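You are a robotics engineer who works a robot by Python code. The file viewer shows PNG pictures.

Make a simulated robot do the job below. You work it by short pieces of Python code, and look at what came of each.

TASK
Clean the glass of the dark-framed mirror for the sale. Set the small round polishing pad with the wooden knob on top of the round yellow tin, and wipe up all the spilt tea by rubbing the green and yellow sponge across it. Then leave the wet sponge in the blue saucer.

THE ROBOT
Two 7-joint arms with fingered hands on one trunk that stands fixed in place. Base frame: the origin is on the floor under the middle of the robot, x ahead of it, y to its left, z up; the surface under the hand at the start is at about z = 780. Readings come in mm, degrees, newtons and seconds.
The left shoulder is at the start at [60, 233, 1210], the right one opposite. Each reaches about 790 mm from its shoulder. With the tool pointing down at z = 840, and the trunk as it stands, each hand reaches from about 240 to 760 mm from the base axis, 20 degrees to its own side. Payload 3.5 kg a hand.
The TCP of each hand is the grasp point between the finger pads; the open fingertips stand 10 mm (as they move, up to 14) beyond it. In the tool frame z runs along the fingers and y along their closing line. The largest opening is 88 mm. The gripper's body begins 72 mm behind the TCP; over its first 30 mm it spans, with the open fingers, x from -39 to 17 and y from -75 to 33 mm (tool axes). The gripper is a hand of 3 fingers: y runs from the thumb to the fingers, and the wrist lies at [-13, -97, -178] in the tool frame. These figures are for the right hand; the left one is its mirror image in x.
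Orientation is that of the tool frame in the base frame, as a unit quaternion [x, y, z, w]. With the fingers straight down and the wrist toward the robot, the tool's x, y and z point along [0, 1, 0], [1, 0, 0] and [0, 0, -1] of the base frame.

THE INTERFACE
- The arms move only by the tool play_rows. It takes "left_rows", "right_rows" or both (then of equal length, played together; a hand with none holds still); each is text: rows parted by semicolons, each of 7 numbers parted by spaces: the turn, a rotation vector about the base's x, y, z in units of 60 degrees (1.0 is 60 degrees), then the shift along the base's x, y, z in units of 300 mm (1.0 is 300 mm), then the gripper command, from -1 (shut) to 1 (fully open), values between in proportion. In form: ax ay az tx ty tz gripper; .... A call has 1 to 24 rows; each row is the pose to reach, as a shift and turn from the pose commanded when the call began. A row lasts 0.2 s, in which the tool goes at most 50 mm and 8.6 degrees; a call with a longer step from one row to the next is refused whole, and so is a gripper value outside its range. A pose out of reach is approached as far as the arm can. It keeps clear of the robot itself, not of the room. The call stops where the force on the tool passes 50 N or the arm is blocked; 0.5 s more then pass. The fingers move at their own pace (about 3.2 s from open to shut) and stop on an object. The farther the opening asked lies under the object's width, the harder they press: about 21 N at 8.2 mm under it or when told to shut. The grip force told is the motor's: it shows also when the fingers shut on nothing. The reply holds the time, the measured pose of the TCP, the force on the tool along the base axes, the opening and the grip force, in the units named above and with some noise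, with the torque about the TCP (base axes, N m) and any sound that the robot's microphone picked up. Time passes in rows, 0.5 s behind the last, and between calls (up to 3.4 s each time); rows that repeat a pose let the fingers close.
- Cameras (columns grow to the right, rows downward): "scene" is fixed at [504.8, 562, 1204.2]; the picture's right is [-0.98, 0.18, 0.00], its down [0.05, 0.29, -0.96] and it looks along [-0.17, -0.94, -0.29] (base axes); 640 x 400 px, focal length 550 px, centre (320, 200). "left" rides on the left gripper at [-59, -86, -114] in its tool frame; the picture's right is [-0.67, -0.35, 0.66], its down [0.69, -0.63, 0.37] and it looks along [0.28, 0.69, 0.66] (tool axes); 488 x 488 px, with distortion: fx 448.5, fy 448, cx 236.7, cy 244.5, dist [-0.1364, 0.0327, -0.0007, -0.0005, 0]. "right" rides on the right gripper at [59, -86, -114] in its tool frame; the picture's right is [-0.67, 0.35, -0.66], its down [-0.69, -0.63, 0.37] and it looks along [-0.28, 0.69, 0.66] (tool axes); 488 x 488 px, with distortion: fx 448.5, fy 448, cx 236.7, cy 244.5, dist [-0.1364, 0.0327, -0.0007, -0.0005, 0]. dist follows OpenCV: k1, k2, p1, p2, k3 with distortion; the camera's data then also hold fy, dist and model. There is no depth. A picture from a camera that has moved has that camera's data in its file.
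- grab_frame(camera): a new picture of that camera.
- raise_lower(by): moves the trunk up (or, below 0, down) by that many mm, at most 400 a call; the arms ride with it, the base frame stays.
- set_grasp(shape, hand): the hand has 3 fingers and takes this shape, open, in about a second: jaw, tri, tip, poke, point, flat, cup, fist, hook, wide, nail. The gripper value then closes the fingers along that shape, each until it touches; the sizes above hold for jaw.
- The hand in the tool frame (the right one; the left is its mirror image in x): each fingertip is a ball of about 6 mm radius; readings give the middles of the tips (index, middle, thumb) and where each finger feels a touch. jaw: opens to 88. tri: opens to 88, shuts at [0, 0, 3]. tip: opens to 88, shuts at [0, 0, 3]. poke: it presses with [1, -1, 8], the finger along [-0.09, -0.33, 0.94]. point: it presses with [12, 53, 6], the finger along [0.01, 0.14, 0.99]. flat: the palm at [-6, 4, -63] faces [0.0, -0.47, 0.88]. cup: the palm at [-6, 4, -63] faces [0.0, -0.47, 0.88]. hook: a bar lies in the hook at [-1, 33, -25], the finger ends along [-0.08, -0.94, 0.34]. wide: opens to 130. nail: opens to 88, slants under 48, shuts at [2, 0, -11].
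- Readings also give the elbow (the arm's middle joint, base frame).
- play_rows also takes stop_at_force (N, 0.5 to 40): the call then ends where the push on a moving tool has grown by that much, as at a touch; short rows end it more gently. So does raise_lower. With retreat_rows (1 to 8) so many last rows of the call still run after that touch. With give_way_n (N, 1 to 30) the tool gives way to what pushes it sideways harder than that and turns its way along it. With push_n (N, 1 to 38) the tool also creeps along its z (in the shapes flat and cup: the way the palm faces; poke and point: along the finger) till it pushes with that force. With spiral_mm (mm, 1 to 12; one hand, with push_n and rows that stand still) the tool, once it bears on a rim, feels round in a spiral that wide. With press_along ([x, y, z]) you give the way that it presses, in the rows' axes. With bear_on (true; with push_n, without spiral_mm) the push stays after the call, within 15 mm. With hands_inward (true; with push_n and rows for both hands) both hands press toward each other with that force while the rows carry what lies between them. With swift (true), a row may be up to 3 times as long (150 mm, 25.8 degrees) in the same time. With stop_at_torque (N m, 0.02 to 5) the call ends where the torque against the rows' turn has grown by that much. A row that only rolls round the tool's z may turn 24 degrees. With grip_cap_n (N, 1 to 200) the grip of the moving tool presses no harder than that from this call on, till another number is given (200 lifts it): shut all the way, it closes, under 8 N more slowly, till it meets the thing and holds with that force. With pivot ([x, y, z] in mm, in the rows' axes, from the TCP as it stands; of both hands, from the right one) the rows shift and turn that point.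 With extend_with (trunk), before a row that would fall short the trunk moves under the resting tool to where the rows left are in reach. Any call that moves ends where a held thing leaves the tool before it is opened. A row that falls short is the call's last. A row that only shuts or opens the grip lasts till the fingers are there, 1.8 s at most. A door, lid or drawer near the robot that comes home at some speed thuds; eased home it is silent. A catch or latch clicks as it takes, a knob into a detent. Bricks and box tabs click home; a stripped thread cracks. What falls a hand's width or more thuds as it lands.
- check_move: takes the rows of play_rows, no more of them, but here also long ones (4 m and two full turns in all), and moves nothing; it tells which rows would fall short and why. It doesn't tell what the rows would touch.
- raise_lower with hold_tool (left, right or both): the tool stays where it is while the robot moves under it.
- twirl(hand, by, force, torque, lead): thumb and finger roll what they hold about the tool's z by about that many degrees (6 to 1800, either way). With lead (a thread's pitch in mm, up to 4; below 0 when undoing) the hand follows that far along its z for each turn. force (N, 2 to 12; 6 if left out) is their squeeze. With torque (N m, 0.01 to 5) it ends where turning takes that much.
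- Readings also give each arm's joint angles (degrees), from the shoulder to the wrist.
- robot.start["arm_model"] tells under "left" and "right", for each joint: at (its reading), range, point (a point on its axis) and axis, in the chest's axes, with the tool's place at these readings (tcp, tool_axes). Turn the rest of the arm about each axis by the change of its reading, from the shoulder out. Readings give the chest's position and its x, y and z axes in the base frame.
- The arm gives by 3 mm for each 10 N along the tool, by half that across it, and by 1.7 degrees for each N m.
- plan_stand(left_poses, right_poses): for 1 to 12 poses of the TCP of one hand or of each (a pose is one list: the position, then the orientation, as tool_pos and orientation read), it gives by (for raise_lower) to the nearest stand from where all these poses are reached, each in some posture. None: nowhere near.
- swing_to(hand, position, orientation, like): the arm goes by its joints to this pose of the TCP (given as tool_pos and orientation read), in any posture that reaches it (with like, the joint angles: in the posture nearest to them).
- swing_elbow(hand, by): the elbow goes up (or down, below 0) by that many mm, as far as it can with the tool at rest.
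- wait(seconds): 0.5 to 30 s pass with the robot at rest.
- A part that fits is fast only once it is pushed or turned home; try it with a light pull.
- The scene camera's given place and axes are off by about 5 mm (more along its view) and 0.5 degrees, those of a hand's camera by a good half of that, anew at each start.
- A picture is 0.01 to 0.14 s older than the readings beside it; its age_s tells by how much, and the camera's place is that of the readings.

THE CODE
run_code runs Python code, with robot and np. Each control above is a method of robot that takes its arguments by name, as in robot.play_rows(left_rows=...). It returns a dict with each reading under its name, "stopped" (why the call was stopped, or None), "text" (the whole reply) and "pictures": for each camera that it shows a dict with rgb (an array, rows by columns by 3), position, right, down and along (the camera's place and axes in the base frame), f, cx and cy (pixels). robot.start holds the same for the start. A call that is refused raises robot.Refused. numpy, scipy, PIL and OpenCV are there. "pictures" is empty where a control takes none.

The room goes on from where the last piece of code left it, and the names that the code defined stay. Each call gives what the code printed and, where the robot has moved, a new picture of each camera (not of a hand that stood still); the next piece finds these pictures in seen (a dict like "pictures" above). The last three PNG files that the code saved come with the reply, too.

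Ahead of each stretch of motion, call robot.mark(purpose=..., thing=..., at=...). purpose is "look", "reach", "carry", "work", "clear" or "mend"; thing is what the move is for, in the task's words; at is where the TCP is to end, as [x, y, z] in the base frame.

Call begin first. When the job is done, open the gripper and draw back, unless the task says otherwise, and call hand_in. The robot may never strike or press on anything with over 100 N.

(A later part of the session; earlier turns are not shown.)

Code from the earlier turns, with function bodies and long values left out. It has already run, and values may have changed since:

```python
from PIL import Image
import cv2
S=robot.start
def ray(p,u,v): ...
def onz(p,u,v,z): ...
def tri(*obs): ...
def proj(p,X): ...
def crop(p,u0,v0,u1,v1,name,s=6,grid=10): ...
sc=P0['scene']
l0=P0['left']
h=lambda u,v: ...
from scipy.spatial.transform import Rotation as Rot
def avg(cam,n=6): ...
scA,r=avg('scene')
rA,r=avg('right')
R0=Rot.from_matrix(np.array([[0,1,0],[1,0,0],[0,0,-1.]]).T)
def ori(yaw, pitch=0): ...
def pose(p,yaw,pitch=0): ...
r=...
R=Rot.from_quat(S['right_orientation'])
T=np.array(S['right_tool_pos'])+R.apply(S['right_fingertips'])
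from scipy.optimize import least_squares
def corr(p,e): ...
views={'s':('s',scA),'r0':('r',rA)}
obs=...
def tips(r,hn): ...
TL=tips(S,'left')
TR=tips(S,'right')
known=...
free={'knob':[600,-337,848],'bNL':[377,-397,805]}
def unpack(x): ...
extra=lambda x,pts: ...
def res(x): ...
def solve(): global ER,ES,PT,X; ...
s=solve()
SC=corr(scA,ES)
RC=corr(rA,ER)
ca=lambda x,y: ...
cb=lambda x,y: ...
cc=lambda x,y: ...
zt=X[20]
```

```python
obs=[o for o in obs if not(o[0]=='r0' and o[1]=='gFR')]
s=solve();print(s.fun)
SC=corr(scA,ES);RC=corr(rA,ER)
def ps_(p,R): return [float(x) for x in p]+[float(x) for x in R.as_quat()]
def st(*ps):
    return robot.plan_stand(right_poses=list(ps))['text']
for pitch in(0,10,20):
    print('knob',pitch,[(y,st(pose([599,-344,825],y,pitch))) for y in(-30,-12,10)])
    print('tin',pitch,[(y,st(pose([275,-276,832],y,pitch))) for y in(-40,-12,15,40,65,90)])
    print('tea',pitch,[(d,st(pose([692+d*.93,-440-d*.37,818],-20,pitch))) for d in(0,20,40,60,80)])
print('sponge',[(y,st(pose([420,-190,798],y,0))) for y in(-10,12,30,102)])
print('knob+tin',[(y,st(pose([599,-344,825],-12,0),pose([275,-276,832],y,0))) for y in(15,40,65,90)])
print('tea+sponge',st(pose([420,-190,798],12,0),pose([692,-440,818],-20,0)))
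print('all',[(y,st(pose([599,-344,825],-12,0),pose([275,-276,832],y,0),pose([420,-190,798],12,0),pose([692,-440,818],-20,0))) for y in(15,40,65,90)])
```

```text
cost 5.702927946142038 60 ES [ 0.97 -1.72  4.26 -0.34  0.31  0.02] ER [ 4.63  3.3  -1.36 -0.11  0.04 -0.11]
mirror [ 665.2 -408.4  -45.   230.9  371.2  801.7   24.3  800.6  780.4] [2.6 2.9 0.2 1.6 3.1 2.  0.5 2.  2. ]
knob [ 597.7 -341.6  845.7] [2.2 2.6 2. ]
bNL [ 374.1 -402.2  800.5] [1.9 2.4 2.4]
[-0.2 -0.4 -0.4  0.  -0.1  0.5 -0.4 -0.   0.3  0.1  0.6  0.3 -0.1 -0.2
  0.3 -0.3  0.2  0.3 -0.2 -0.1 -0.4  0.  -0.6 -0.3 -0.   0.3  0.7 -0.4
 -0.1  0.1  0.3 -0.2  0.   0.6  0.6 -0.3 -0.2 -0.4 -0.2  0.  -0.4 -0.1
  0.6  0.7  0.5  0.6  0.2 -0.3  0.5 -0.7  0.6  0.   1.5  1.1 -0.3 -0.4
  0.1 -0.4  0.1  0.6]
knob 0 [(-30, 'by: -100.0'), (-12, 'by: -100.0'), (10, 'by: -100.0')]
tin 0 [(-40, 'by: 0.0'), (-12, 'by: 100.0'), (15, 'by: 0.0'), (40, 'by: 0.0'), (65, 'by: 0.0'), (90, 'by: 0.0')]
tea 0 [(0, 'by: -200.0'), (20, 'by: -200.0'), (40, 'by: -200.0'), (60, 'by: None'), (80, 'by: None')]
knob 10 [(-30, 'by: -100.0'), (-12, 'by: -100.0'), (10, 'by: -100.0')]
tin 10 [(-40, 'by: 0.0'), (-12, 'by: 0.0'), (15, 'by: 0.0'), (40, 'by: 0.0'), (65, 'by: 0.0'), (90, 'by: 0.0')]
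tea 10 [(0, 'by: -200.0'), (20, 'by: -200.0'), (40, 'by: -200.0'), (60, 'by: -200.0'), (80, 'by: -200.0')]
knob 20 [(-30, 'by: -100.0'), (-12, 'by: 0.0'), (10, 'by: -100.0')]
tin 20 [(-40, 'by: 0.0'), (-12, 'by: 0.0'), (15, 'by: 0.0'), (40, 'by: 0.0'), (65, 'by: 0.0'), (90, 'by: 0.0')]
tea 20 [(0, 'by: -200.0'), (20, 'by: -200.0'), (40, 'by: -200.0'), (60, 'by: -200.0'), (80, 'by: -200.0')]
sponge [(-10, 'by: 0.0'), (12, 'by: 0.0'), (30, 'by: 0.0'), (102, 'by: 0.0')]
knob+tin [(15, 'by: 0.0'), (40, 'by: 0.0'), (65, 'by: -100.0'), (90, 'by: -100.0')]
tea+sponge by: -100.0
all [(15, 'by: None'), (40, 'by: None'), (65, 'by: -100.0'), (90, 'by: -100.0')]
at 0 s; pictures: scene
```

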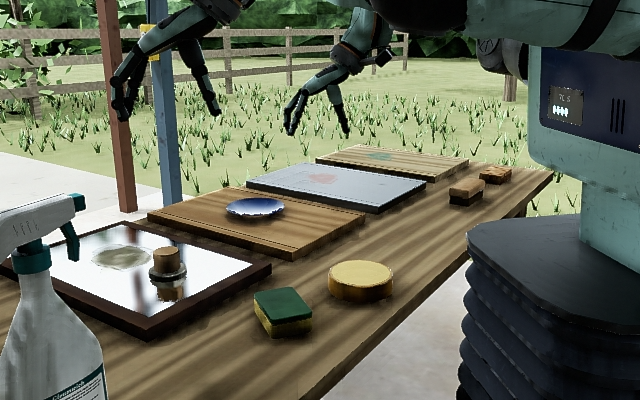

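```python
from scipy.spatial.transform import Slerp
from scipy.interpolate import PchipInterpolator
zt=X[20]
print('sponge bottom',onz(SC,*ca(292,694),zt),onz(SC,*ca(580,642),zt))
for z in(810,813): print(z,[onz(SC,*ca(*q),z)[:2] for q in[(158,372),(432,321),(585,502),(285,564)]])
print('tin bottom front',onz(SC,*ca(915,442),zt))
for z in(808,): 
    q=np.array([onz(SC,*ca(*q),z)[:2] for q in[(915,335),(915,138),(688,236),(1142,236)]]);print(z,q,q[:2].mean(0))
CMD={h_:[np.array(S[h_+'_tool_pos'],float),R0,1.0] for h_ in('left','right')}
LAST=S
def fmt(hand,poses):
    p0,Rc,_=CMD[hand]
    return ';'.join(' '.join('%.5f'%v for v in np.r_[np.degrees((R*Rc.inv()).as_rotvec())/60,(np.array(p)-p0)/300,np.clip(g,-1,1)]) for p,R,g in poses)
def gv(mm): return mm/44-1
def path(hand,wps,v=40,w=7,nmin=3,n=None):
    p0,Rc,g0=CMD[hand]
    P=np.array([p0]+[np.array(x[0],float) for x in wps]);Rs=[Rc]+[x[1] for x in wps];G=np.array([g0]+[x[2] for x in wps])
    RV=np.array([np.degrees((R*Rc.inv()).as_rotvec()) for R in Rs])
    d=np.maximum(np.maximum(np.linalg.norm(np.diff(P,axis=0),axis=1)/v,np.linalg.norm(np.diff(RV,axis=0),axis=1)/w),.3)
    t=np.r_[0,np.cumsum(d)];f=PchipInterpolator(t,np.c_[P,RV,G])
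    tt=np.linspace(0,t[-1],400);Y=f(tt)
    ds=np.maximum(np.maximum(np.linalg.norm(np.diff(Y[:,:3],axis=0),axis=1)/v,np.linalg.norm(np.diff(Y[:,3:6],axis=0),axis=1)/w),1e-6);ss=np.r_[0,np.cumsum(ds)]
    if n is None: n=min(24,max(nmin,int(np.ceil(ss[-1]+2))))
    k=np.arange(n)+.5;sp=np.minimum(1,np.minimum(k,n-k)/2+.1);u=np.cumsum(sp)/sp.sum()
    Y=f(np.interp(u*ss[-1],ss,tt))
    return [(y[:3],Rot.from_rotvec(np.radians(y[3:6]))*Rc,float(y[6])) for y in Y]
def show(r,hand='right'):
    print('stopped:',r['stopped'],'clock',r['clock'])
    for k in r:
        if k.startswith(hand) or k.startswith('chest p') or 'sound' in k or 'trunk' in k: print(' ',k,r[k])
def play(poses,hand='right',**kw):
    global LAST
    r=robot.play_rows(**{hand+'_rows':fmt(hand,poses)},**kw);LAST=r
    if r['stopped'] or 'push_n' in kw: CMD[hand]=[np.array(r[hand+'_tool_pos'],float),Rot.from_quat(r[hand+'_orientation']) if r['stopped'] else poses[-1][1],poses[-1][2]]
    else: CMD[hand]=[np.array(poses[-1][0],float),poses[-1][1],poses[-1][2]]
    print(r['text']);return r
def chk(poses,hand='right'): print(robot.check_move(**{hand+'_rows':fmt(hand,poses)})['text'])
for pitch,ty in[(0,15),(0,30),(8,15),(8,30)]:
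    print('--',pitch,ty)
    chk([([580,-342,900],ori(-10,pitch),1),([598,-342,828],ori(-10,pitch),1),([590,-342,880],ori(-10,pitch),1),([276,-276,880],ori(ty,pitch),1),([276,-276,833],ori(ty,pitch),1),([276,-276,900],ori(ty,pitch),1),([420,-190,880],ori(12),1),([420,-190,798],ori(12),1)])
```

```text
sponge bottom [ 441.3 -137.5  780.4] [ 379.7 -146.6  780.4]
810 [array([ 461.2, -228.5]), array([ 397.3, -242.6]), array([ 377.6, -152.2]), array([ 441.9, -138.2])]
813 [array([ 461.5, -222.5]), array([ 398.1, -236.5]), array([ 378.6, -146.8]), array([ 442.4, -132.9])]
tin bottom front [ 287.9 -219.4  780.4]
808 [[ 288.6 -219. ]
 [ 259.6 -328.9]
 [ 329.2 -281.2]
 [ 220.6 -260.9]] [ 274.1 -274. ]
-- 0 15
right hand would fall short: row 4, 6, 7 (row 4: joint 4 at its end (1 is at the shoulder); short by 40.0 mm and 3.0 degrees; another posture of the arm reaches the last pose; with extend_with the robot looks for a place from which the rows are in reach)
right fingertips at the last pose, as now bent (base frame): [[466.0, -172.0, 798.0], [470.0, -186.0, 797.0], [370.0, -198.0, 799.0]]
-- 0 30
right hand would fall short: row 4, 6, 7 (row 4: joint 4 at its end (1 is at the shoulder); short by 13.0 mm and 1.0 degrees; another posture of the arm reaches the last pose; with extend_with the robot looks for a place from which the rows are in reach)
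right fingertips at the last pose, as now bent (base frame): [[466.0, -172.0, 798.0], [470.0, -186.0, 797.0], [370.0, -198.0, 799.0]]
-- 8 15
right hand would fall short: row 4, 6, 7 (row 4: joint 4 at its end (1 is at the shoulder); short by 49.0 mm and 4.0 degrees; another posture of the arm reaches the last pose; with extend_with the robot looks for a place from which the rows are in reach)
right fingertips at the last pose, as now bent (base frame): [[466.0, -172.0, 798.0], [470.0, -186.0, 797.0], [370.0, -198.0, 799.0]]
-- 8 30
right hand would fall short: row 4, 6, 7 (row 4: joint 4 at its end (1 is at the shoulder); short by 14.0 mm and 2.0 degrees; another posture of the arm reaches the last pose; with extend_with the robot looks for a place from which the rows are in reach)
right fingertips at the last pose, as now bent (base frame): [[466.0, -172.0, 798.0], [470.0, -186.0, 797.0], [370.0, -198.0, 799.0]]
at 0 s; pictures: scene
```

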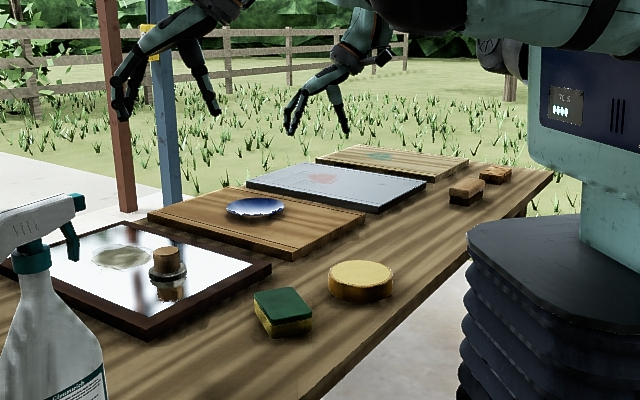

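```python
for ky,ty in[(-10,45),(-10,60),(0,50),(10,60),(-10,75),(-10,-50)]:
    print('--',ky,ty)
    chk([([580,-342,900],ori(ky),1),([598,-342,826],ori(ky),1),([590,-342,865],ori(ky),1),([440,-310,870],ori((ky+ty)/2),1),([274,-274,862],ori(ty),1),([274,-274,833],ori(ty),1),([274,-274,880],ori(ty),1),([350,-230,885],ori((ty+12)/2),1),([420,-190,860],ori(12),1),([420,-190,798],ori(12),1)])
```

```text
-- -10 45
every row is in reach
right fingertips at the last pose, as now bent (base frame): [[466.0, -172.0, 798.0], [470.0, -186.0, 797.0], [370.0, -198.0, 799.0]]
-- -10 60
every row is in reach
right fingertips at the last pose, as now bent (base frame): [[466.0, -172.0, 798.0], [470.0, -186.0, 797.0], [370.0, -198.0, 799.0]]
-- 0 50
every row is in reach
right fingertips at the last pose, as now bent (base frame): [[466.0, -172.0, 798.0], [470.0, -186.0, 797.0], [370.0, -198.0, 799.0]]
-- 10 60
every row is in reach
right fingertips at the last pose, as now bent (base frame): [[466.0, -172.0, 798.0], [470.0, -186.0, 797.0], [370.0, -198.0, 799.0]]
-- -10 75
every row is in reach
right fingertips at the last pose, as now bent (base frame): [[466.0, -172.0, 798.0], [470.0, -186.0, 797.0], [370.0, -198.0, 799.0]]
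-- -10 -50
right hand would fall short: row 5, 7, 8 (row 5: joint 4 at its end (1 is at the shoulder); short by 29.0 mm and 3.0 degrees; another posture of the arm reaches the last pose; with extend_with the robot looks for a place from which the rows are in reach)
right fingertips at the last pose, as now bent (base frame): [[466.0, -172.0, 798.0], [470.0, -186.0, 797.0], [370.0, -198.0, 799.0]]
at 0 s; pictures: scene
```

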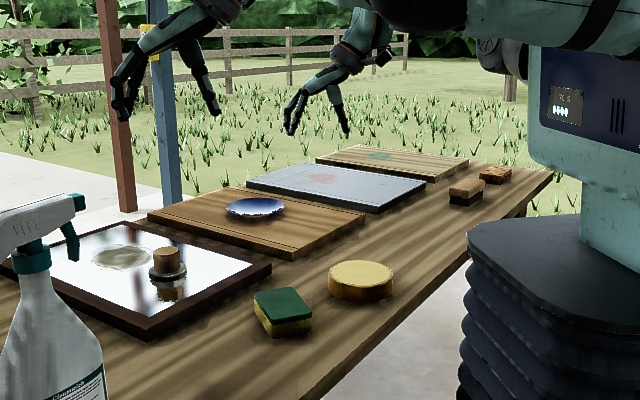

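```python
robot.mark(purpose='reach',thing='small round polishing pad with the wooden knob',at=[598,-342,830])
ps=path('right',[([490,-360,965],ori(0),gv(82)),([582,-343,885],ori(0),gv(76))])
r=play(ps)
r1,_=avg('right',4); s1,_=avg('scene',3); T1=tips(r,'right')
print(proj(corr(r1,ER),PT['knob']),proj(corr(r1,ER),T1),proj(SC,T1))
crop(r1,60,60,400,420,'a.png',3); crop(s1,110,170,230,300,'b.png',8)
```

```text
clock: 2.8
left_tool_pos: [552.3, -95.9, 1115.7]
left_orientation: [0.707, 0.707, 0.0, -0.001]
left_contact_force: [-1.1, 0.2, -0.1]
left_torque: [0.02, 0.0, 0.03]
left_finger_gap: 87.9
left_gripper_force: 0.0
left_shape: jaw
left_fingertips: [[-4.7, 49.2, 1.9], [8.8, 49.9, 3.1], [0.0, -50.0, 1.0]]
left_joint angles: [102.5, 17.1, -65.1, 71.5, 92.8, -108.4, 108.0]
left_elbow: [353.6, 185.4, 1247.7]
right_tool_pos: [530.1, -351.4, 938.0]
right_orientation: [0.707, 0.707, -0.001, -0.001]
right_contact_force: [0.8, 0.8, -0.3]
right_torque: [0.01, 0.0, 0.02]
right_finger_gap: 76.1
right_gripper_force: 0.1
right_shape: jaw
right_fingertips: [[4.3, 45.0, 2.9], [-9.7, 44.4, 3.1], [-0.8, -46.0, 1.3]]
right_joint angles: [-65.8, 145.9, 39.9, 96.0, 70.7, -21.5, 78.7]
right_elbow: [225.3, -431.3, 1309.6]
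right hand out of reach, approached as far as the arm can: row 8 (row 8: joint 1, 2 at its end (1 is at the shoulder); short by 29.0 mm and 0.0 degrees)
right joints allow a turn about the tool's z of: [0.0, 0.0]
trunk travel left (down, up): [-267.0, 187.0]
chest position: [2.9, -2.7, 1191.0]
chest axes: [[0.9953, 0.0002, -0.0972], [0.0, 1.0, 0.0016], [0.0972, -0.0016, 0.9953]]
[[144.7 260.6]] [[239.1 231.8]
 [260.7 255.9]
 [142.8 440.2]] [[175.7 198.5]
 [176.6 196.2]
 [230.8 193.8]]
at 3 s; pictures: scene, right, a.png, b.png
```

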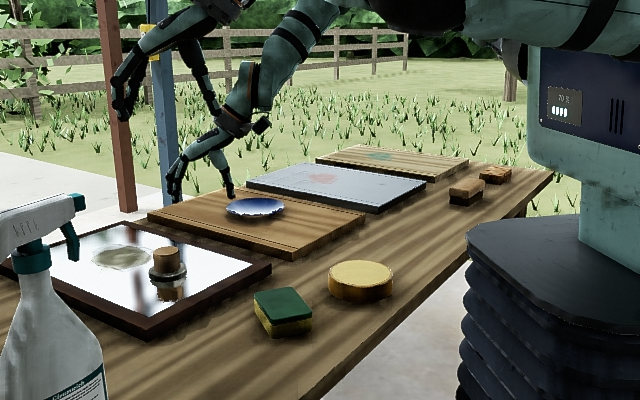

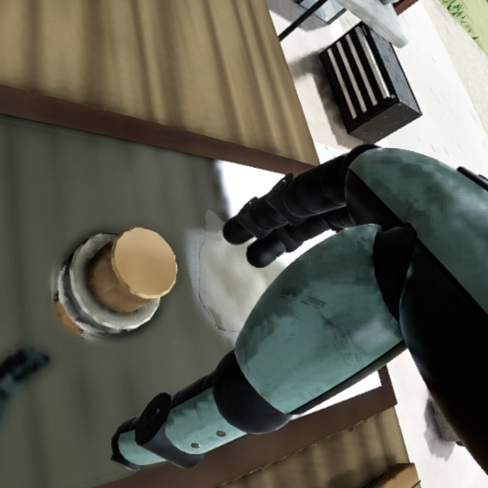

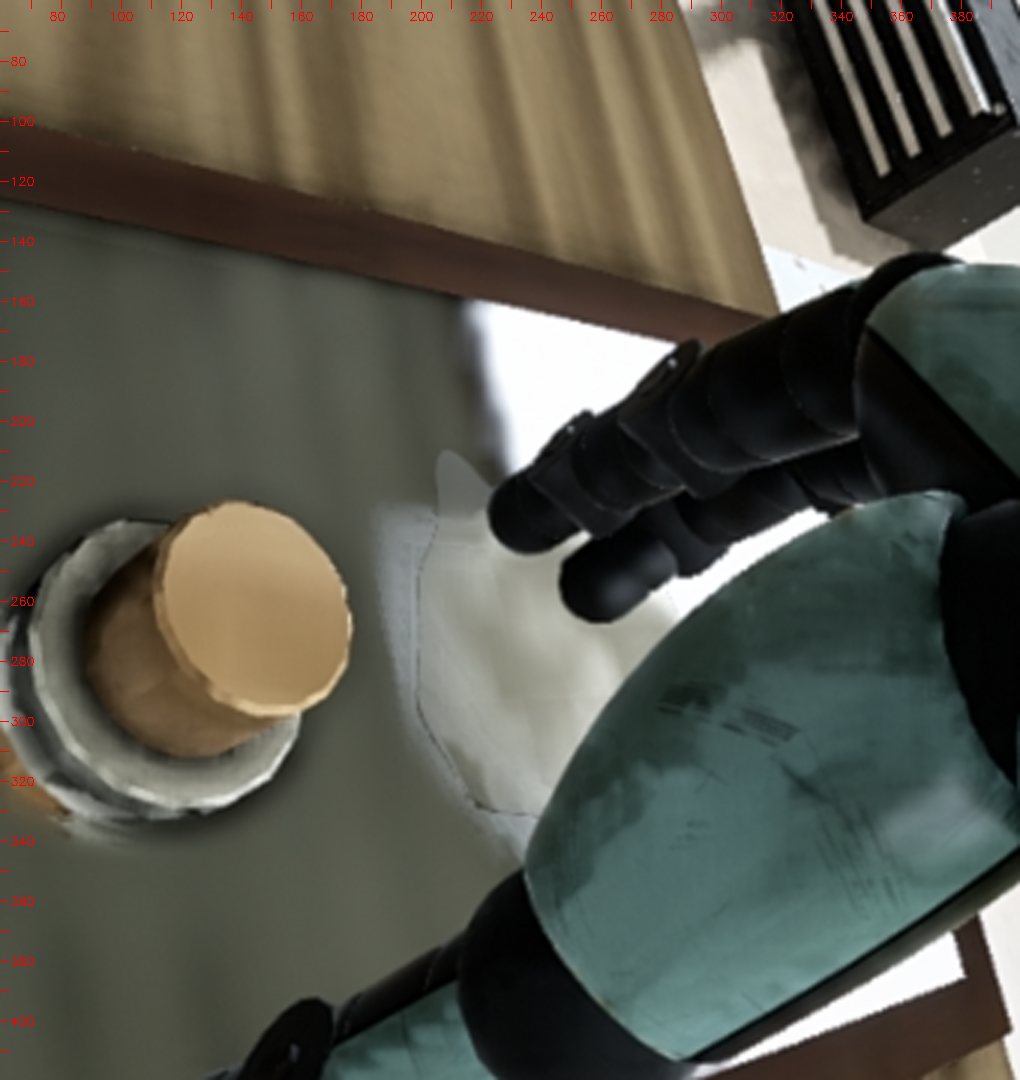

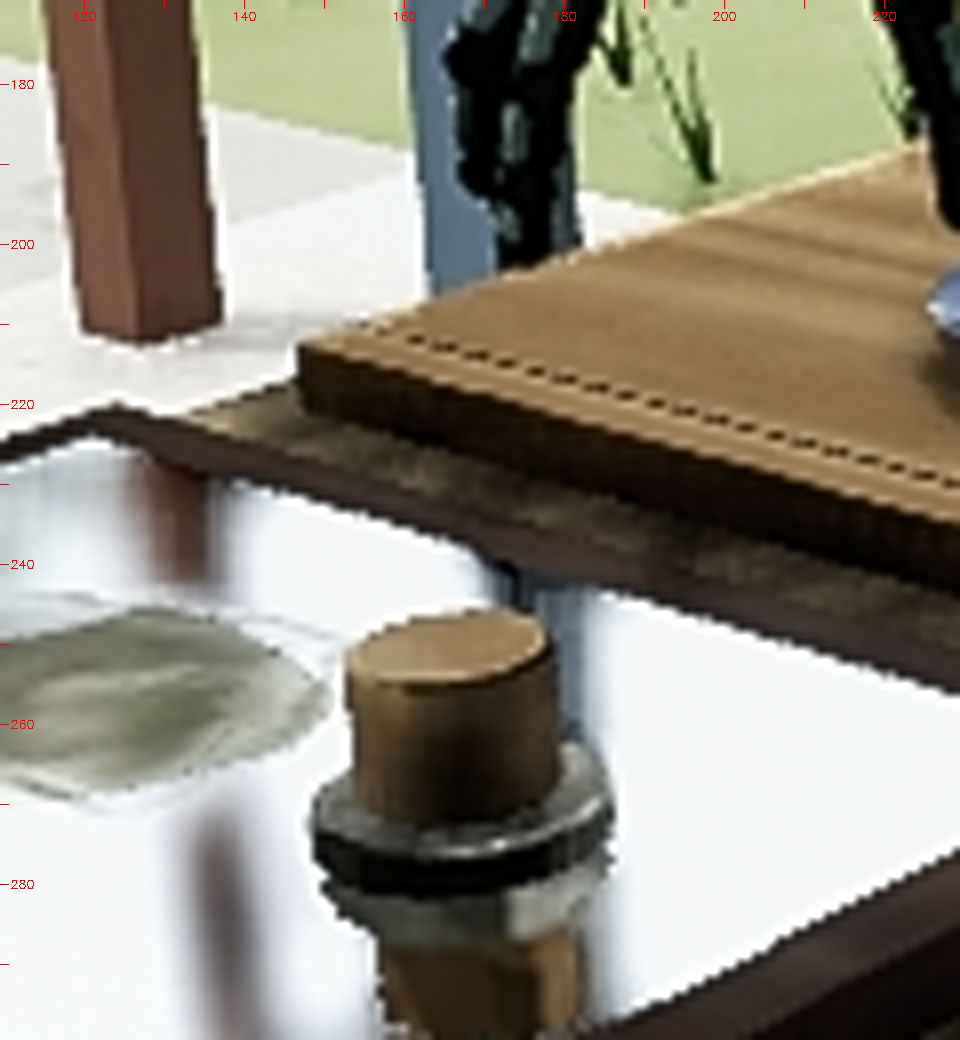

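```python
print(LAST['stopped'],[k for k in LAST if k not in S])
chk_zero=lambda: print(robot.check_move(right_rows='0 0 0 0 0 0 %.3f'%CMD['right'][2])['text'])
chk_zero(); print(T1)
AM=S['arm_model']
def fk(hand,q,ch=None):
    m=AM[hand];Rr=np.eye(3);t=np.zeros(3);pts=[]
    for i in range(7):
        p=np.array(m['point'][i]);pts.append(Rr@p+t)
        Ri=Rot.from_rotvec(np.array(m['axis'][i])*np.radians(q[i]-m['at'][i])).as_matrix()
        t=Rr@(p-Ri@p)+t;Rr=Rr@Ri
    tcp=Rr@np.array(m['tcp'])+t;A=Rr@np.array(m['tool_axes']).T
    cp,C=ch if ch is not None else (np.array(LAST['chest position']),np.array(LAST['chest axes']).T)
    return cp+C@tcp,C@A,np.array([cp+C@p for p in pts])
q=np.array(LAST['right_joint angles']);print(fk('right',q))
def ik(hand,p,R,q0,ez=None,ch=None,wq=0.01):
    rg=np.array(AM[hand]['range'])
    def f(q):
        t,A,pts=fk(hand,q,ch)
        e=np.r_[t-p,3*np.degrees((Rot.from_matrix(A)*R.inv()).as_rotvec()),wq*(q-q0)]
        return np.r_[e,0.3*(pts[3][2]-ez)] if ez is not None else e
    s=least_squares(f,np.clip(q0,rg[:,0]+.01,rg[:,1]-.01),bounds=(rg[:,0],rg[:,1]))
    return s.x,round(float(np.linalg.norm(s.fun[:6])),1),fk(hand,s.x,ch)[2][3]
pc=np.array(LAST['right_tool_pos'])
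qq=q.copy()
for ez in range(1320,1000,-30):
    qq,e,el=ik('right',pc,ori(0),qq,ez);print(ez,qq,e,el)
print()
for nm,p,R in[('here',pc,ori(0)),('pre',[590,-342,880],ori(0)),('knob',[598,-342,828],ori(0)),('tin',[274,-274,835],ori(48)),('sp',[420,-188,798],ori(12))]:
    qq=np.array([40,30,0,80,0,0,0.])
    for ez in range(1000,1260,50):
        qq,e,el=ik('right',np.array(p),R,qq,ez);print(nm,ez,qq,e,el)
```

```text
None ['right hand out of reach, approached as far as the arm can', "right joints allow a turn about the tool's z of"]
every row is in reach
right fingertips at the last pose, as now bent (base frame): [[574.0, -344.0, 935.0], [574.0, -358.0, 935.0], [483.0, -349.0, 936.0]]
[[ 575.1 -347.1  935. ]
 [ 574.5 -361.1  934.8]
 [ 484.1 -352.2  936.8]]
(array([ 528.6, -350.9,  940. ]), array([[ 0.,  1., -0.],
       [ 1., -0.,  0.],
       [ 0., -0., -1.]]), array([[  40. , -173.8, 1188.4],
       [  22.9, -237.7, 1201.3],
       [  78.3, -298.2, 1239.2],
       [ 228. , -432.5, 1308.4],
       [ 306.7, -423.1, 1254.2],
       [ 431.8, -363.7, 1117.9],
       [ 464.8, -363.6, 1073.9]]))
1320 [-64.8 147.   37.7  95.8  69.2 -19.8  80.5] 1.0 [ 230.8 -428.1 1311. ]
1290 [-66.  146.5  39.5  95.4  70.3 -20.8  79.1] 0.1 [ 230.1 -430.7 1307.8]
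1260 [-66.  146.5  39.4  95.4  70.1 -20.7  79.1] 0.4 [ 230.1 -430.7 1307.8]
1230 [-66.  146.5  39.4  95.4  70.  -20.6  79.2] 0.6 [ 230.2 -430.6 1307.7]
1200 [-66.  146.5  39.3  95.4  69.9 -20.5  79.3] 0.8 [ 230.2 -430.6 1307.7]
1170 [-66.  146.5  39.2  95.4  69.7 -20.3  79.4] 1.0 [ 230.3 -430.5 1307.7]
1140 [-66.  146.5  39.2  95.4  69.6 -20.2  79.5] 1.2 [ 230.3 -430.5 1307.7]
1110 [-66.  146.5  39.1  95.3  69.4 -20.1  79.6] 1.5 [ 230.4 -430.5 1307.7]
1080 [-66.  146.6  39.   95.3  69.3 -20.   79.7] 1.7 [ 230.4 -430.4 1307.7]
1050 [-66.  146.6  39.   95.3  69.2 -19.9  79.8] 1.9 [ 230.5 -430.4 1307.6]
1020 [-66.  146.6  38.9  95.3  69.  -19.7  79.9] 2.1 [ 230.5 -430.3 1307.6]

here 1000 [ 27.2  44.1  -2.5 103.2  68.  -99.3  49. ] 0.0 [ 180.4 -436.4 1000. ]
here 1050 [ 29.4  57.2 -15.  103.4  71.2 -87.2  54.6] 0.0 [ 177.1 -476.6 1050. ]
here 1100 [ 34.9  67.8 -28.4 103.7  72.7 -76.   58.9] 0.0 [ 179.8 -498.7 1100. ]
here 1150 [ 44.9  76.3 -45.5 104.3  73.1 -65.1  62.9] 0.0 [ 186.9 -508.1 1150. ]
here 1200 [ 61.6  82.1 -69.3 104.9  71.9 -54.   67.4] 0.0 [ 198.2 -506.3 1200. ]
here 1250 [ 84.9  83.1 -99.9 105.1  68.4 -42.5  73.5] 0.0 [ 214.1 -492.8 1250. ]
pre 1000 [ 34.5  39.2 -10.5  83.9  57.8 -83.   39. ] 0.0 [ 216.6 -407.2 1000. ]
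pre 1050 [ 39.4  52.2 -29.   84.3  64.1 -71.6  47.4] 0.0 [ 221.3 -447.6 1050. ]
pre 1100 [ 48.   61.4 -47.9  84.8  67.6 -60.6  53.7] 0.0 [ 231.8 -466.5 1100. ]
pre 1150 [ 60.9  67.2 -70.   85.3  69.4 -49.4  59.8] 0.0 [ 246.7 -470.2 1150. ]
pre 1200 [ 77.5  68.6 -96.1  85.4  69.1 -37.2  67. ] 0.0 [ 266.1 -458.7 1200. ]
pre 1250 [  95.5   63.6 -125.4   84.9   63.9  -22.6   80.3] 0.0 [ 291.8 -426.4 1250. ]
knob 1000 [ 35.   39.6 -17.9  75.6  54.4 -69.9  35.8] 0.0 [ 218.4 -405.5 1000. ]
knob 1050 [ 41.8  51.5 -39.3  76.   60.7 -58.8  45.6] 0.0 [ 230.3 -440.  1050. ]
knob 1100 [ 52.6  59.1 -61.7  76.6  64.1 -47.8  54. ] 0.0 [ 248.1 -453.1 1100. ]
knob 1150 [ 67.2  62.3 -87.3  76.8  64.9 -35.8  63.3] 0.0 [ 270.9 -448.4 1150. ]
knob 1200 [  84.4   59.3 -117.3   76.6   59.9  -21.8   79.4] 0.0 [ 300.1 -421.6 1200. ]
knob 1250 [  98.3   48.5 -147.    76.2   15.1   -9.4  139.3] 1.0 [ 331.8 -367.1 1238.8]
tin 1000 [-20.2  47.7   0.  134.5  79.3 -73.7  -4.3] 0.0 [ -47.7 -461.8 1000. ]
tin 1050 [-19.2  61.3  -7.2 134.6  74.8 -58.8  -0.2] 0.0 [ -24.8 -502.6 1050. ]
tin 1100 [-15.4  74.  -16.4 134.8  68.2 -45.2   6.1] 0.0 [   7.3 -528.6 1100. ]
tin 1150 [ -4.9  86.1 -32.3 135.5  56.4 -32.4  17.9] 0.0 [  48.4 -541.  1150. ]
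tin 1200 [ 28.8  95.3 -72.9 136.9  28.4 -22.1  46. ] 0.0 [ 101.2 -538.4 1199.8]
tin 1250 [  87.1   88.9 -141.2  135.8  -24.5  -23.8  105.2] 0.0 [ 176.7 -511.6 1249.7]
sp 1000 [ 24.2  50.4 -46.8 117.9  39.7 -75.8  73.6] 0.0 [ 156.8 -450.2 1000. ]
sp 1050 [ 36.9  58.1 -63.5 118.4  37.8 -70.5  86.8] 0.0 [ 196.7 -465.2 1050. ]
sp 1100 [ 52.5  61.9 -83.  118.8  34.5 -65.5 100.3] 0.0 [ 236.4 -463.  1100. ]
sp 1150 [  69.9   61.  -104.4  118.7   29.7  -61.1  115.8] 0.0 [ 276.  -443.1 1150. ]
sp 1200 [  87.1   54.2 -126.2  118.2   23.3  -57.4  135.3] 0.0 [ 315.4 -399.9 1200. ]
sp 1250 [ 101.8   39.7 -147.   117.5   15.1  -55.3  162.4] 0.5 [ 349.4 -320.2 1245.1]
at 3 s; pictures: scene
```

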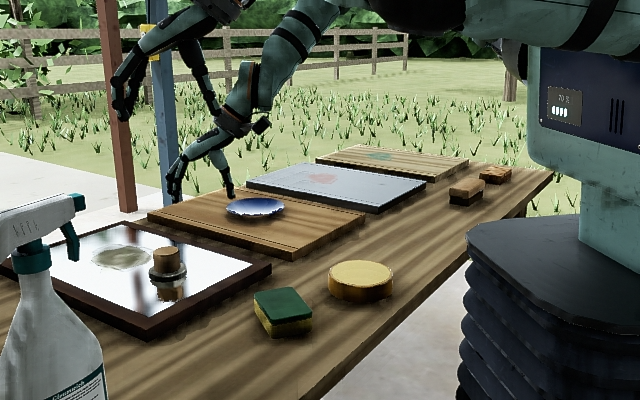

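```python
views['r1']=('r',r1)
c3=lambda x,y:(60+x/3-.5,60+y/3-.5)
obs+= [('r1','knob',*c3(254,608)),('r1','gFR',*c3(966,978)),('r1','fFR',*c3(1012,1028))]
known+=[('r1',T1[0],*c3(529,513),4),('r1',T1[1],*c3(601,581),4),('s',T1[0],175,199,1.5)]
s=solve();print(s.fun);SC=corr(scA,ES)
q=np.array(LAST['right_joint angles'])
for tgt in([585,-343,900],):
  for ez in(1050,1100,1150,1200):
    q1,e,el=ik('right',np.array(tgt),ori(0),np.array([40,52,-29,84,64,-72,47.]),ez);print(ez,q1,e)
    for a in np.linspace(0,1,11):
        t,A,pts=fk('right',q+(q1-q)*a);print('   ',t,A[:,2]*10,pts[3])
```

```text
cost 7.609098469566157 72 ES [ 0.26 -2.09  7.4  -0.33  0.35  0.06] ER [ 5.24  3.71 -0.32 -0.15  0.02 -0.03]
mirror [ 664.4 -409.6  -45.1  230.5  371.   802.5   24.   801.2  780.9] [1.6 2.  0.2 1.3 2.2 1.5 0.5 1.5 1.6]
knob [ 596.8 -342.7  846. ] [1.5 1.3 1.6]
bNL [ 374.1 -402.8  801.2] [1.6 1.6 2. ]
[-0.2 -0.4 -0.2 -0.1 -0.1  0.3 -0.4 -0.1  0.3  0.1  0.4  0.4 -0.3 -0.
  0.2 -0.2  0.6  0.4 -0.2 -0.1 -0.4  0.2 -0.7 -0.5 -0.2  0.5  0.8 -0.4
 -0.1  0.1  0.1 -0.   0.5  0.5  0.2 -0.2 -0.7 -0.8  0.3  0.8  0.3 -0.3
 -0.3 -0.4 -0.2  0.1 -0.3 -0.   0.4  0.5  0.3  0.4  0.5 -0.  -0.1  0.4
  0.2 -0.   0.1 -0.4  0.8 -0.7  0.7  0.1  1.7  1.2 -0.1 -0.5  0.1 -0.1
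  0.3  0.7]
1050 [ 38.5  52.4 -25.2  87.3  65.7 -76.5  48.2] 0.0
    [ 528.6 -350.9  940. ] [ -0.   0. -10.] [ 228.  -432.5 1308.4]
    [ 537.8 -446.2 1004.9] [ 1.1 -1.3 -9.9] [ 184.  -460.6 1327.6]
    [ 523.  -528.7 1051.6] [ 1.7 -2.3 -9.6] [ 139.3 -486.7 1328.1]
    [ 495.6 -593.4 1071.7] [ 1.8 -2.7 -9.4] [ 100.  -509.6 1310.6]
    [ 468.4 -635.7 1063.6] [ 1.7 -2.8 -9.5] [  71.7 -527.7 1277.6]
    [ 452.6 -652.  1032.7] [ 1.4 -2.4 -9.6] [  58.4 -539.4 1233.7]
    [ 454.5 -640.   989. ] [ 1.1 -1.7 -9.8] [  62.4 -542.7 1184.4]
    [ 475.  -599.6  944.8] [ 0.8 -0.9 -9.9] [  83.6 -536.3 1136.1]
    [ 509.3 -533.2  911. ] [  0.5  -0.3 -10. ] [ 119.7 -518.8 1094.6]
    [ 549.1 -445.5  895.1] [  0.1   0.1 -10. ] [ 166.4 -490.  1064.9]
    [ 585. -343.  900.] [  0.   0. -10.] [ 218.2 -450.1 1050. ]
1100 [ 46.4  62.1 -43.   87.8  69.3 -65.5  54. ] 0.0
    [ 528.6 -350.9  940. ] [ -0.   0. -10.] [ 228.  -432.5 1308.4]
    [ 536.5 -444.7 1001.9] [ 1.  -1.2 -9.9] [ 186.6 -457.3 1330. ]
    [ 522.2 -525.  1046.6] [ 1.6 -2.1 -9.7] [ 144.4 -481.2 1333.8]
    [ 496.4 -587.2 1065.4] [ 1.7 -2.5 -9.5] [ 107.3 -503.1 1320.4]
    [ 471.6 -627.  1057.2] [ 1.7 -2.4 -9.6] [  80.6 -521.6 1292.4]
    [ 458.4 -640.7 1027.2] [ 1.5 -2.  -9.7] [  68.5 -534.8 1254. ]
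    [ 462.3 -626.8  985.7] [ 1.2 -1.3 -9.8] [  72.9 -541.1 1210.8]
    [ 483.2 -585.8  944.2] [ 0.9 -0.5 -9.9] [  94.  -538.8 1168.6]
    [ 516.  -520.8  912.7] [  0.5   0.  -10. ] [ 129.4 -526.6 1133.3]
    [ 552.7 -437.5  897.4] [  0.2   0.3 -10. ] [ 175.2 -504.  1109.4]
    [ 585. -343.  900.] [ -0.   0. -10.] [ 225.9 -471.  1100. ]
1150 [ 58.5  68.7 -63.9  88.3  71.2 -54.3  59.2] 0.0
    [ 528.6 -350.9  940. ] [ -0.   0. -10.] [ 228.  -432.5 1308.4]
    [ 535.2 -446.1 1001.4] [ 1.  -1.2 -9.9] [ 187.6 -454.9 1332.9]
    [ 519.8 -527.  1045.2] [ 1.5 -2.  -9.7] [ 146.  -477.2 1339.4]
    [ 493.6 -588.3 1062.4] [ 1.7 -2.2 -9.6] [ 109.7 -498.4 1328.4]
    [ 469.8 -625.6 1051.8] [ 1.7 -2.1 -9.6] [  84.4 -517.  1302.9]
    [ 458.9 -635.6 1019.9] [ 1.6 -1.5 -9.8] [  74.2 -531.  1267.7]
    [ 465.7 -617.4  978. ] [ 1.4 -0.8 -9.9] [  81.1 -538.5 1228.6]
    [ 488.6 -572.7  937.9] [ 1.  -0.  -9.9] [ 104.7 -537.8 1192.2]
    [ 521.3 -506.7  909.1] [  0.6   0.5 -10. ] [ 142.  -527.6 1164.3]
    [ 555.7 -427.1  896.4] [  0.2   0.5 -10. ] [ 188.4 -507.3 1149.3]
    [ 585. -343.  900.] [ -0.   0. -10.] [ 237.9 -477.1 1150. ]
1200 [ 74.8  71.4 -89.   88.6  71.4 -42.4  65. ] 0.0
    [ 528.6 -350.9  940. ] [ -0.   0. -10.] [ 228.  -432.5 1308.4]
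    [ 533.5 -451.6 1002.9] [ 1.  -1.2 -9.9] [ 186.4 -453.7 1336.3]
    [ 514.8 -535.8 1046.3] [ 1.6 -1.8 -9.7] [ 143.4 -475.6 1344.3]
    [ 485.9 -597.3 1059.6] [ 1.8 -1.9 -9.6] [ 106.7 -496.9 1333.3]
    [ 462.2 -631.1 1042.6] [ 1.9 -1.6 -9.7] [  82.8 -515.7 1307.3]
    [ 454.5 -634.1 1004.6] [ 1.8 -0.8 -9.8] [  76.2 -529.7 1272.2]
    [ 466.1 -606.8  959.5] [ 1.6  0.1 -9.9] [  88.3 -536.8 1235.6]
    [ 492.7 -554.   920.6] [ 1.2  0.8 -9.9] [ 117.6 -535.  1204.8]
    [ 526.  -484.7  896.4] [ 0.7  1.2 -9.9] [ 159.5 -523.1 1186.3]
    [ 558.  -410.4  889.9] [  0.2   0.9 -10. ] [ 207.5 -501.  1184.1]
    [ 585. -343.  900.] [ -0.   0. -10.] [ 254.1 -469.2 1199.9]
at 3 s; pictures: none, as the robot has not moved
```

```python
tgt=np.array([588,-343,908.])
q1,e,el=ik('right',tgt,ori(0),np.array([40,52,-29,84,64,-72,47.]),1110);print(q1)
robot.mark(purpose='reach',thing='small round polishing pad with the wooden knob',at=[597,-342,830])
try:
    r=robot.swing_to(hand='right',position=[float(v) for v in tgt],orientation=[float(v) for v in ori(0).as_quat()],like=[float(v) for v in q1]);LAST=r
    print(r['text']);CMD['right']=[tgt,ori(0),gv(76)]
except robot.Refused as e: print('refused',e)
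```

```text
[ 48.7  63.3 -45.3  87.7  70.8 -64.9  54.4]
clock: 5.9
left_tool_pos: [552.4, -96.0, 1115.7]
left_orientation: [0.707, 0.707, 0.001, -0.002]
left_contact_force: [0.8, -0.5, 0.1]
left_torque: [0.04, 0.01, 0.04]
left_finger_gap: 87.9
left_gripper_force: 0.0
left_shape: jaw
left_fingertips: [[-4.7, 49.2, 1.9], [8.8, 49.9, 3.1], [0.0, -50.0, 1.0]]
left_joint angles: [102.5, 17.1, -65.3, 71.6, 92.7, -108.2, 108.0]
left_elbow: [356.3, 184.5, 1248.1]
right_tool_pos: [586.5, -343.2, 907.5]
right_orientation: [0.708, 0.706, 0.0, 0.0]
right_contact_force: [-0.3, -0.4, 0.1]
right_torque: [-0.01, -0.02, 0.03]
right_finger_gap: 76.1
right_gripper_force: 0.1
right_shape: jaw
right_fingertips: [[4.3, 45.0, 2.9], [-9.7, 44.4, 3.1], [-0.8, -46.0, 1.3]]
right_joint angles: [47.9, 63.2, -44.3, 88.3, 70.5, -65.7, 54.8]
right_elbow: [224.8, -471.2, 1107.3]
trunk travel left (down, up): [-267.0, 187.0]
chest position: [1.4, -2.6, 1192.2]
chest axes: [[0.9953, 0.0003, -0.0966], [-0.0001, 1.0, 0.0018], [0.0966, -0.0017, 0.9953]]
at 6 s; pictures: scene, right
```

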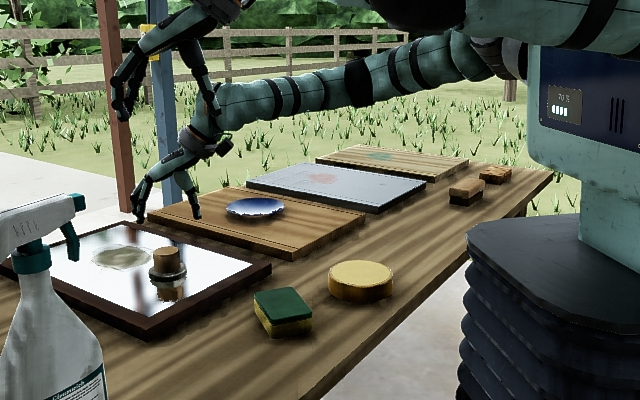

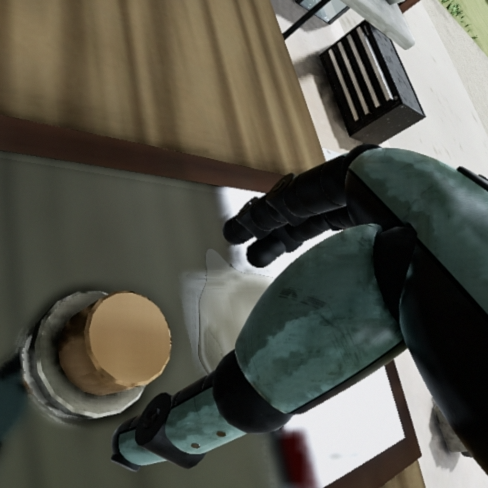

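```python
r2,_=avg('right',4)
def circ(c,rad,z,n=40): 
    a=np.linspace(0,2*np.pi,n);return np.c_[c[0]+rad*np.cos(a),c[1]+rad*np.sin(a),np.full(n,z)]
def overlay(p,e,curves,name,box=None,s=2):
    q=corr(p,e);im=np.array(p['rgb']).astype(np.uint8)
    u0,v0,u1,v1=box or (0,0,im.shape[1],im.shape[0])
    im=np.ascontiguousarray(cv2.resize(im[v0:v1,u0:u1],None,fx=s,fy=s,interpolation=cv2.INTER_CUBIC))
    for c in curves:
        for u,v in proj(q,c): cv2.circle(im,(int((u-u0+.5)*s),int((v-v0+.5)*s)),1,(255,0,0),-1)
    Image.fromarray(im).save(name)
K=PT['knob']
cur=[circ(K,21,846),circ(K,21,816),circ(K,31,812),circ(K,31,802)]
overlay(r2,ER,cur,'a.png',(0,240,260,488),4);overlay(scA,ES,cur,'b.png',(130,230,210,310),10)
ps=path('right',[([597,-342,870],ori(0),gv(76)),([597.5,-341.5,833],ori(0),gv(70))],v=22);chk(ps)
```

```text
every row is in reach
right fingertips at the last pose, as now bent (base frame): [[643.0, -337.0, 830.0], [643.0, -351.0, 830.0], [551.0, -342.0, 831.0]]
at 6 s; pictures: scene, a.png, b.png
```

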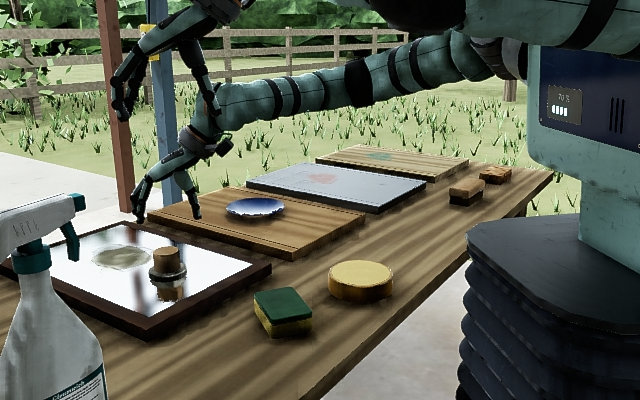

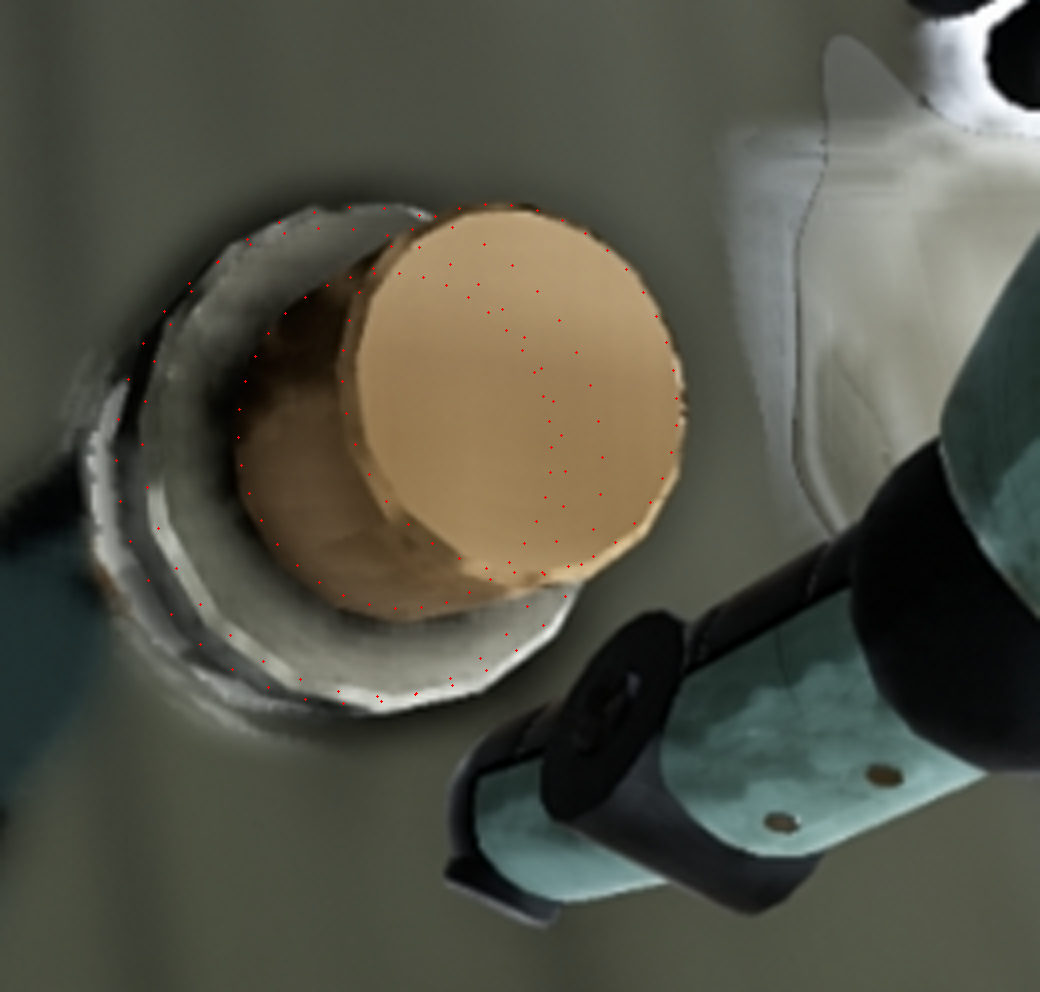

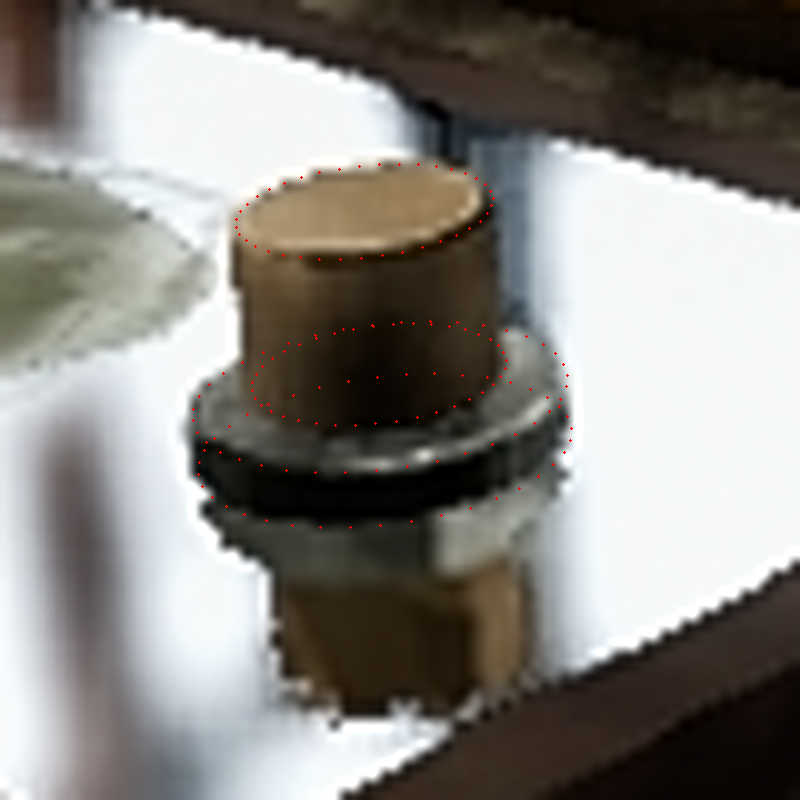

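```python
robot.mark(purpose='reach',thing='small round polishing pad with the wooden knob',at=[597,-341,834])
ps=path('right',[([596,-342,872],ori(0),gv(72)),([597.5,-341,834],ori(0),gv(64))],v=22)
ps+=[(ps[-1][0],ori(0),gv(28))]
r=play(ps,grip_cap_n=14)
```

```text
clock: 8.8
left_tool_pos: [552.6, -95.7, 1115.6]
left_orientation: [0.707, 0.707, -0.001, -0.002]
left_contact_force: [-0.2, -0.4, 0.1]
left_torque: [0.03, -0.01, -0.02]
left_finger_gap: 87.9
left_gripper_force: 0.1
left_shape: jaw
left_fingertips: [[-4.7, 49.2, 1.9], [8.8, 49.9, 3.1], [0.0, -50.0, 1.0]]
left_joint angles: [102.4, 17.1, -65.3, 71.6, 92.7, -108.2, 108.0]
left_elbow: [356.3, 184.5, 1248.1]
right_tool_pos: [596.7, -341.4, 833.6]
right_orientation: [0.708, 0.706, 0.0, 0.0]
right_contact_force: [-0.2, -0.4, 0.0]
right_torque: [-0.01, -0.04, 0.03]
right_finger_gap: 27.1
right_gripper_force: 0.1
right_shape: jaw
right_fingertips: [[5.0, 19.6, 4.0], [-8.9, 19.7, 3.3], [0.0, -20.6, 3.6]]
right_joint angles: [44.9, 55.4, -46.2, 77.9, 62.4, -56.3, 49.7]
right_elbow: [233.9, -450.5, 1071.0]
right joints allow a turn about the tool's z of: [110.0, -70.0]
trunk travel left (down, up): [-267.0, 187.0]
chest position: [1.5, -2.4, 1192.1]
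chest axes: [[0.9953, 0.0002, -0.0966], [0.0, 1.0, 0.0016], [0.0966, -0.0016, 0.9953]]
at 9 s; pictures: scene, right
```

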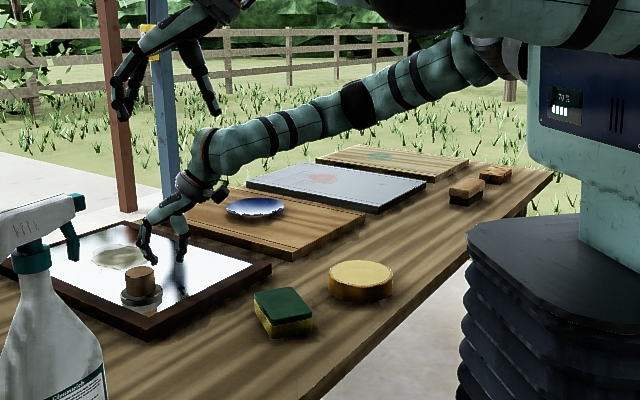

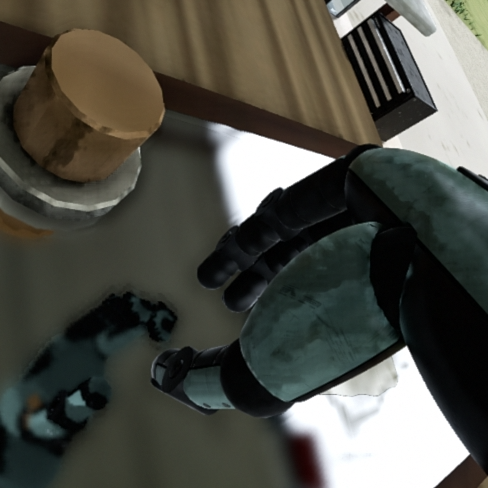

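```python
r3,_=avg('right',4); s3,_=avg('scene',4); T3=tips(LAST,'right')
print(tri((corr(r3,ER),106,82),(corr(s3,ES),139.5,271)))
K2=tri((corr(r3,ER),106,82),(corr(s3,ES),139.5,271))[0]
def ball(p,e,c,rad=6):
    q=corr(p,e);d=c-q['position'];d/=np.linalg.norm(d);a=np.cross(d,q['down']);a/=np.linalg.norm(a);b=np.cross(d,a);t=np.linspace(0,6.283,30)[:,None]
    return c+rad*(np.cos(t)*a+np.sin(t)*b)
cur=[circ(K2,21,846,80),circ(K2,21,816,80),circ(K2,31,812,80),circ(K2,31,802,80)]
rb=dict(r3);rb['rgb']=255*(r3['rgb']/255)**.6
overlay(rb,ER,cur+[ball(r3,ER,t) for t in T3]+[circ(K,21,830,80)],'a.png',(0,0,340,450),3);overlay(s3,ES,cur+[ball(s3,ES,t) for t in T3]+[circ(K,21,830)],'b.png',(100,190,220,325),8)
```

```text
(array([ 630.6, -263.6,  846.5]), [0.3, 0.3])
at 9 s; pictures: a.png, b.png
```

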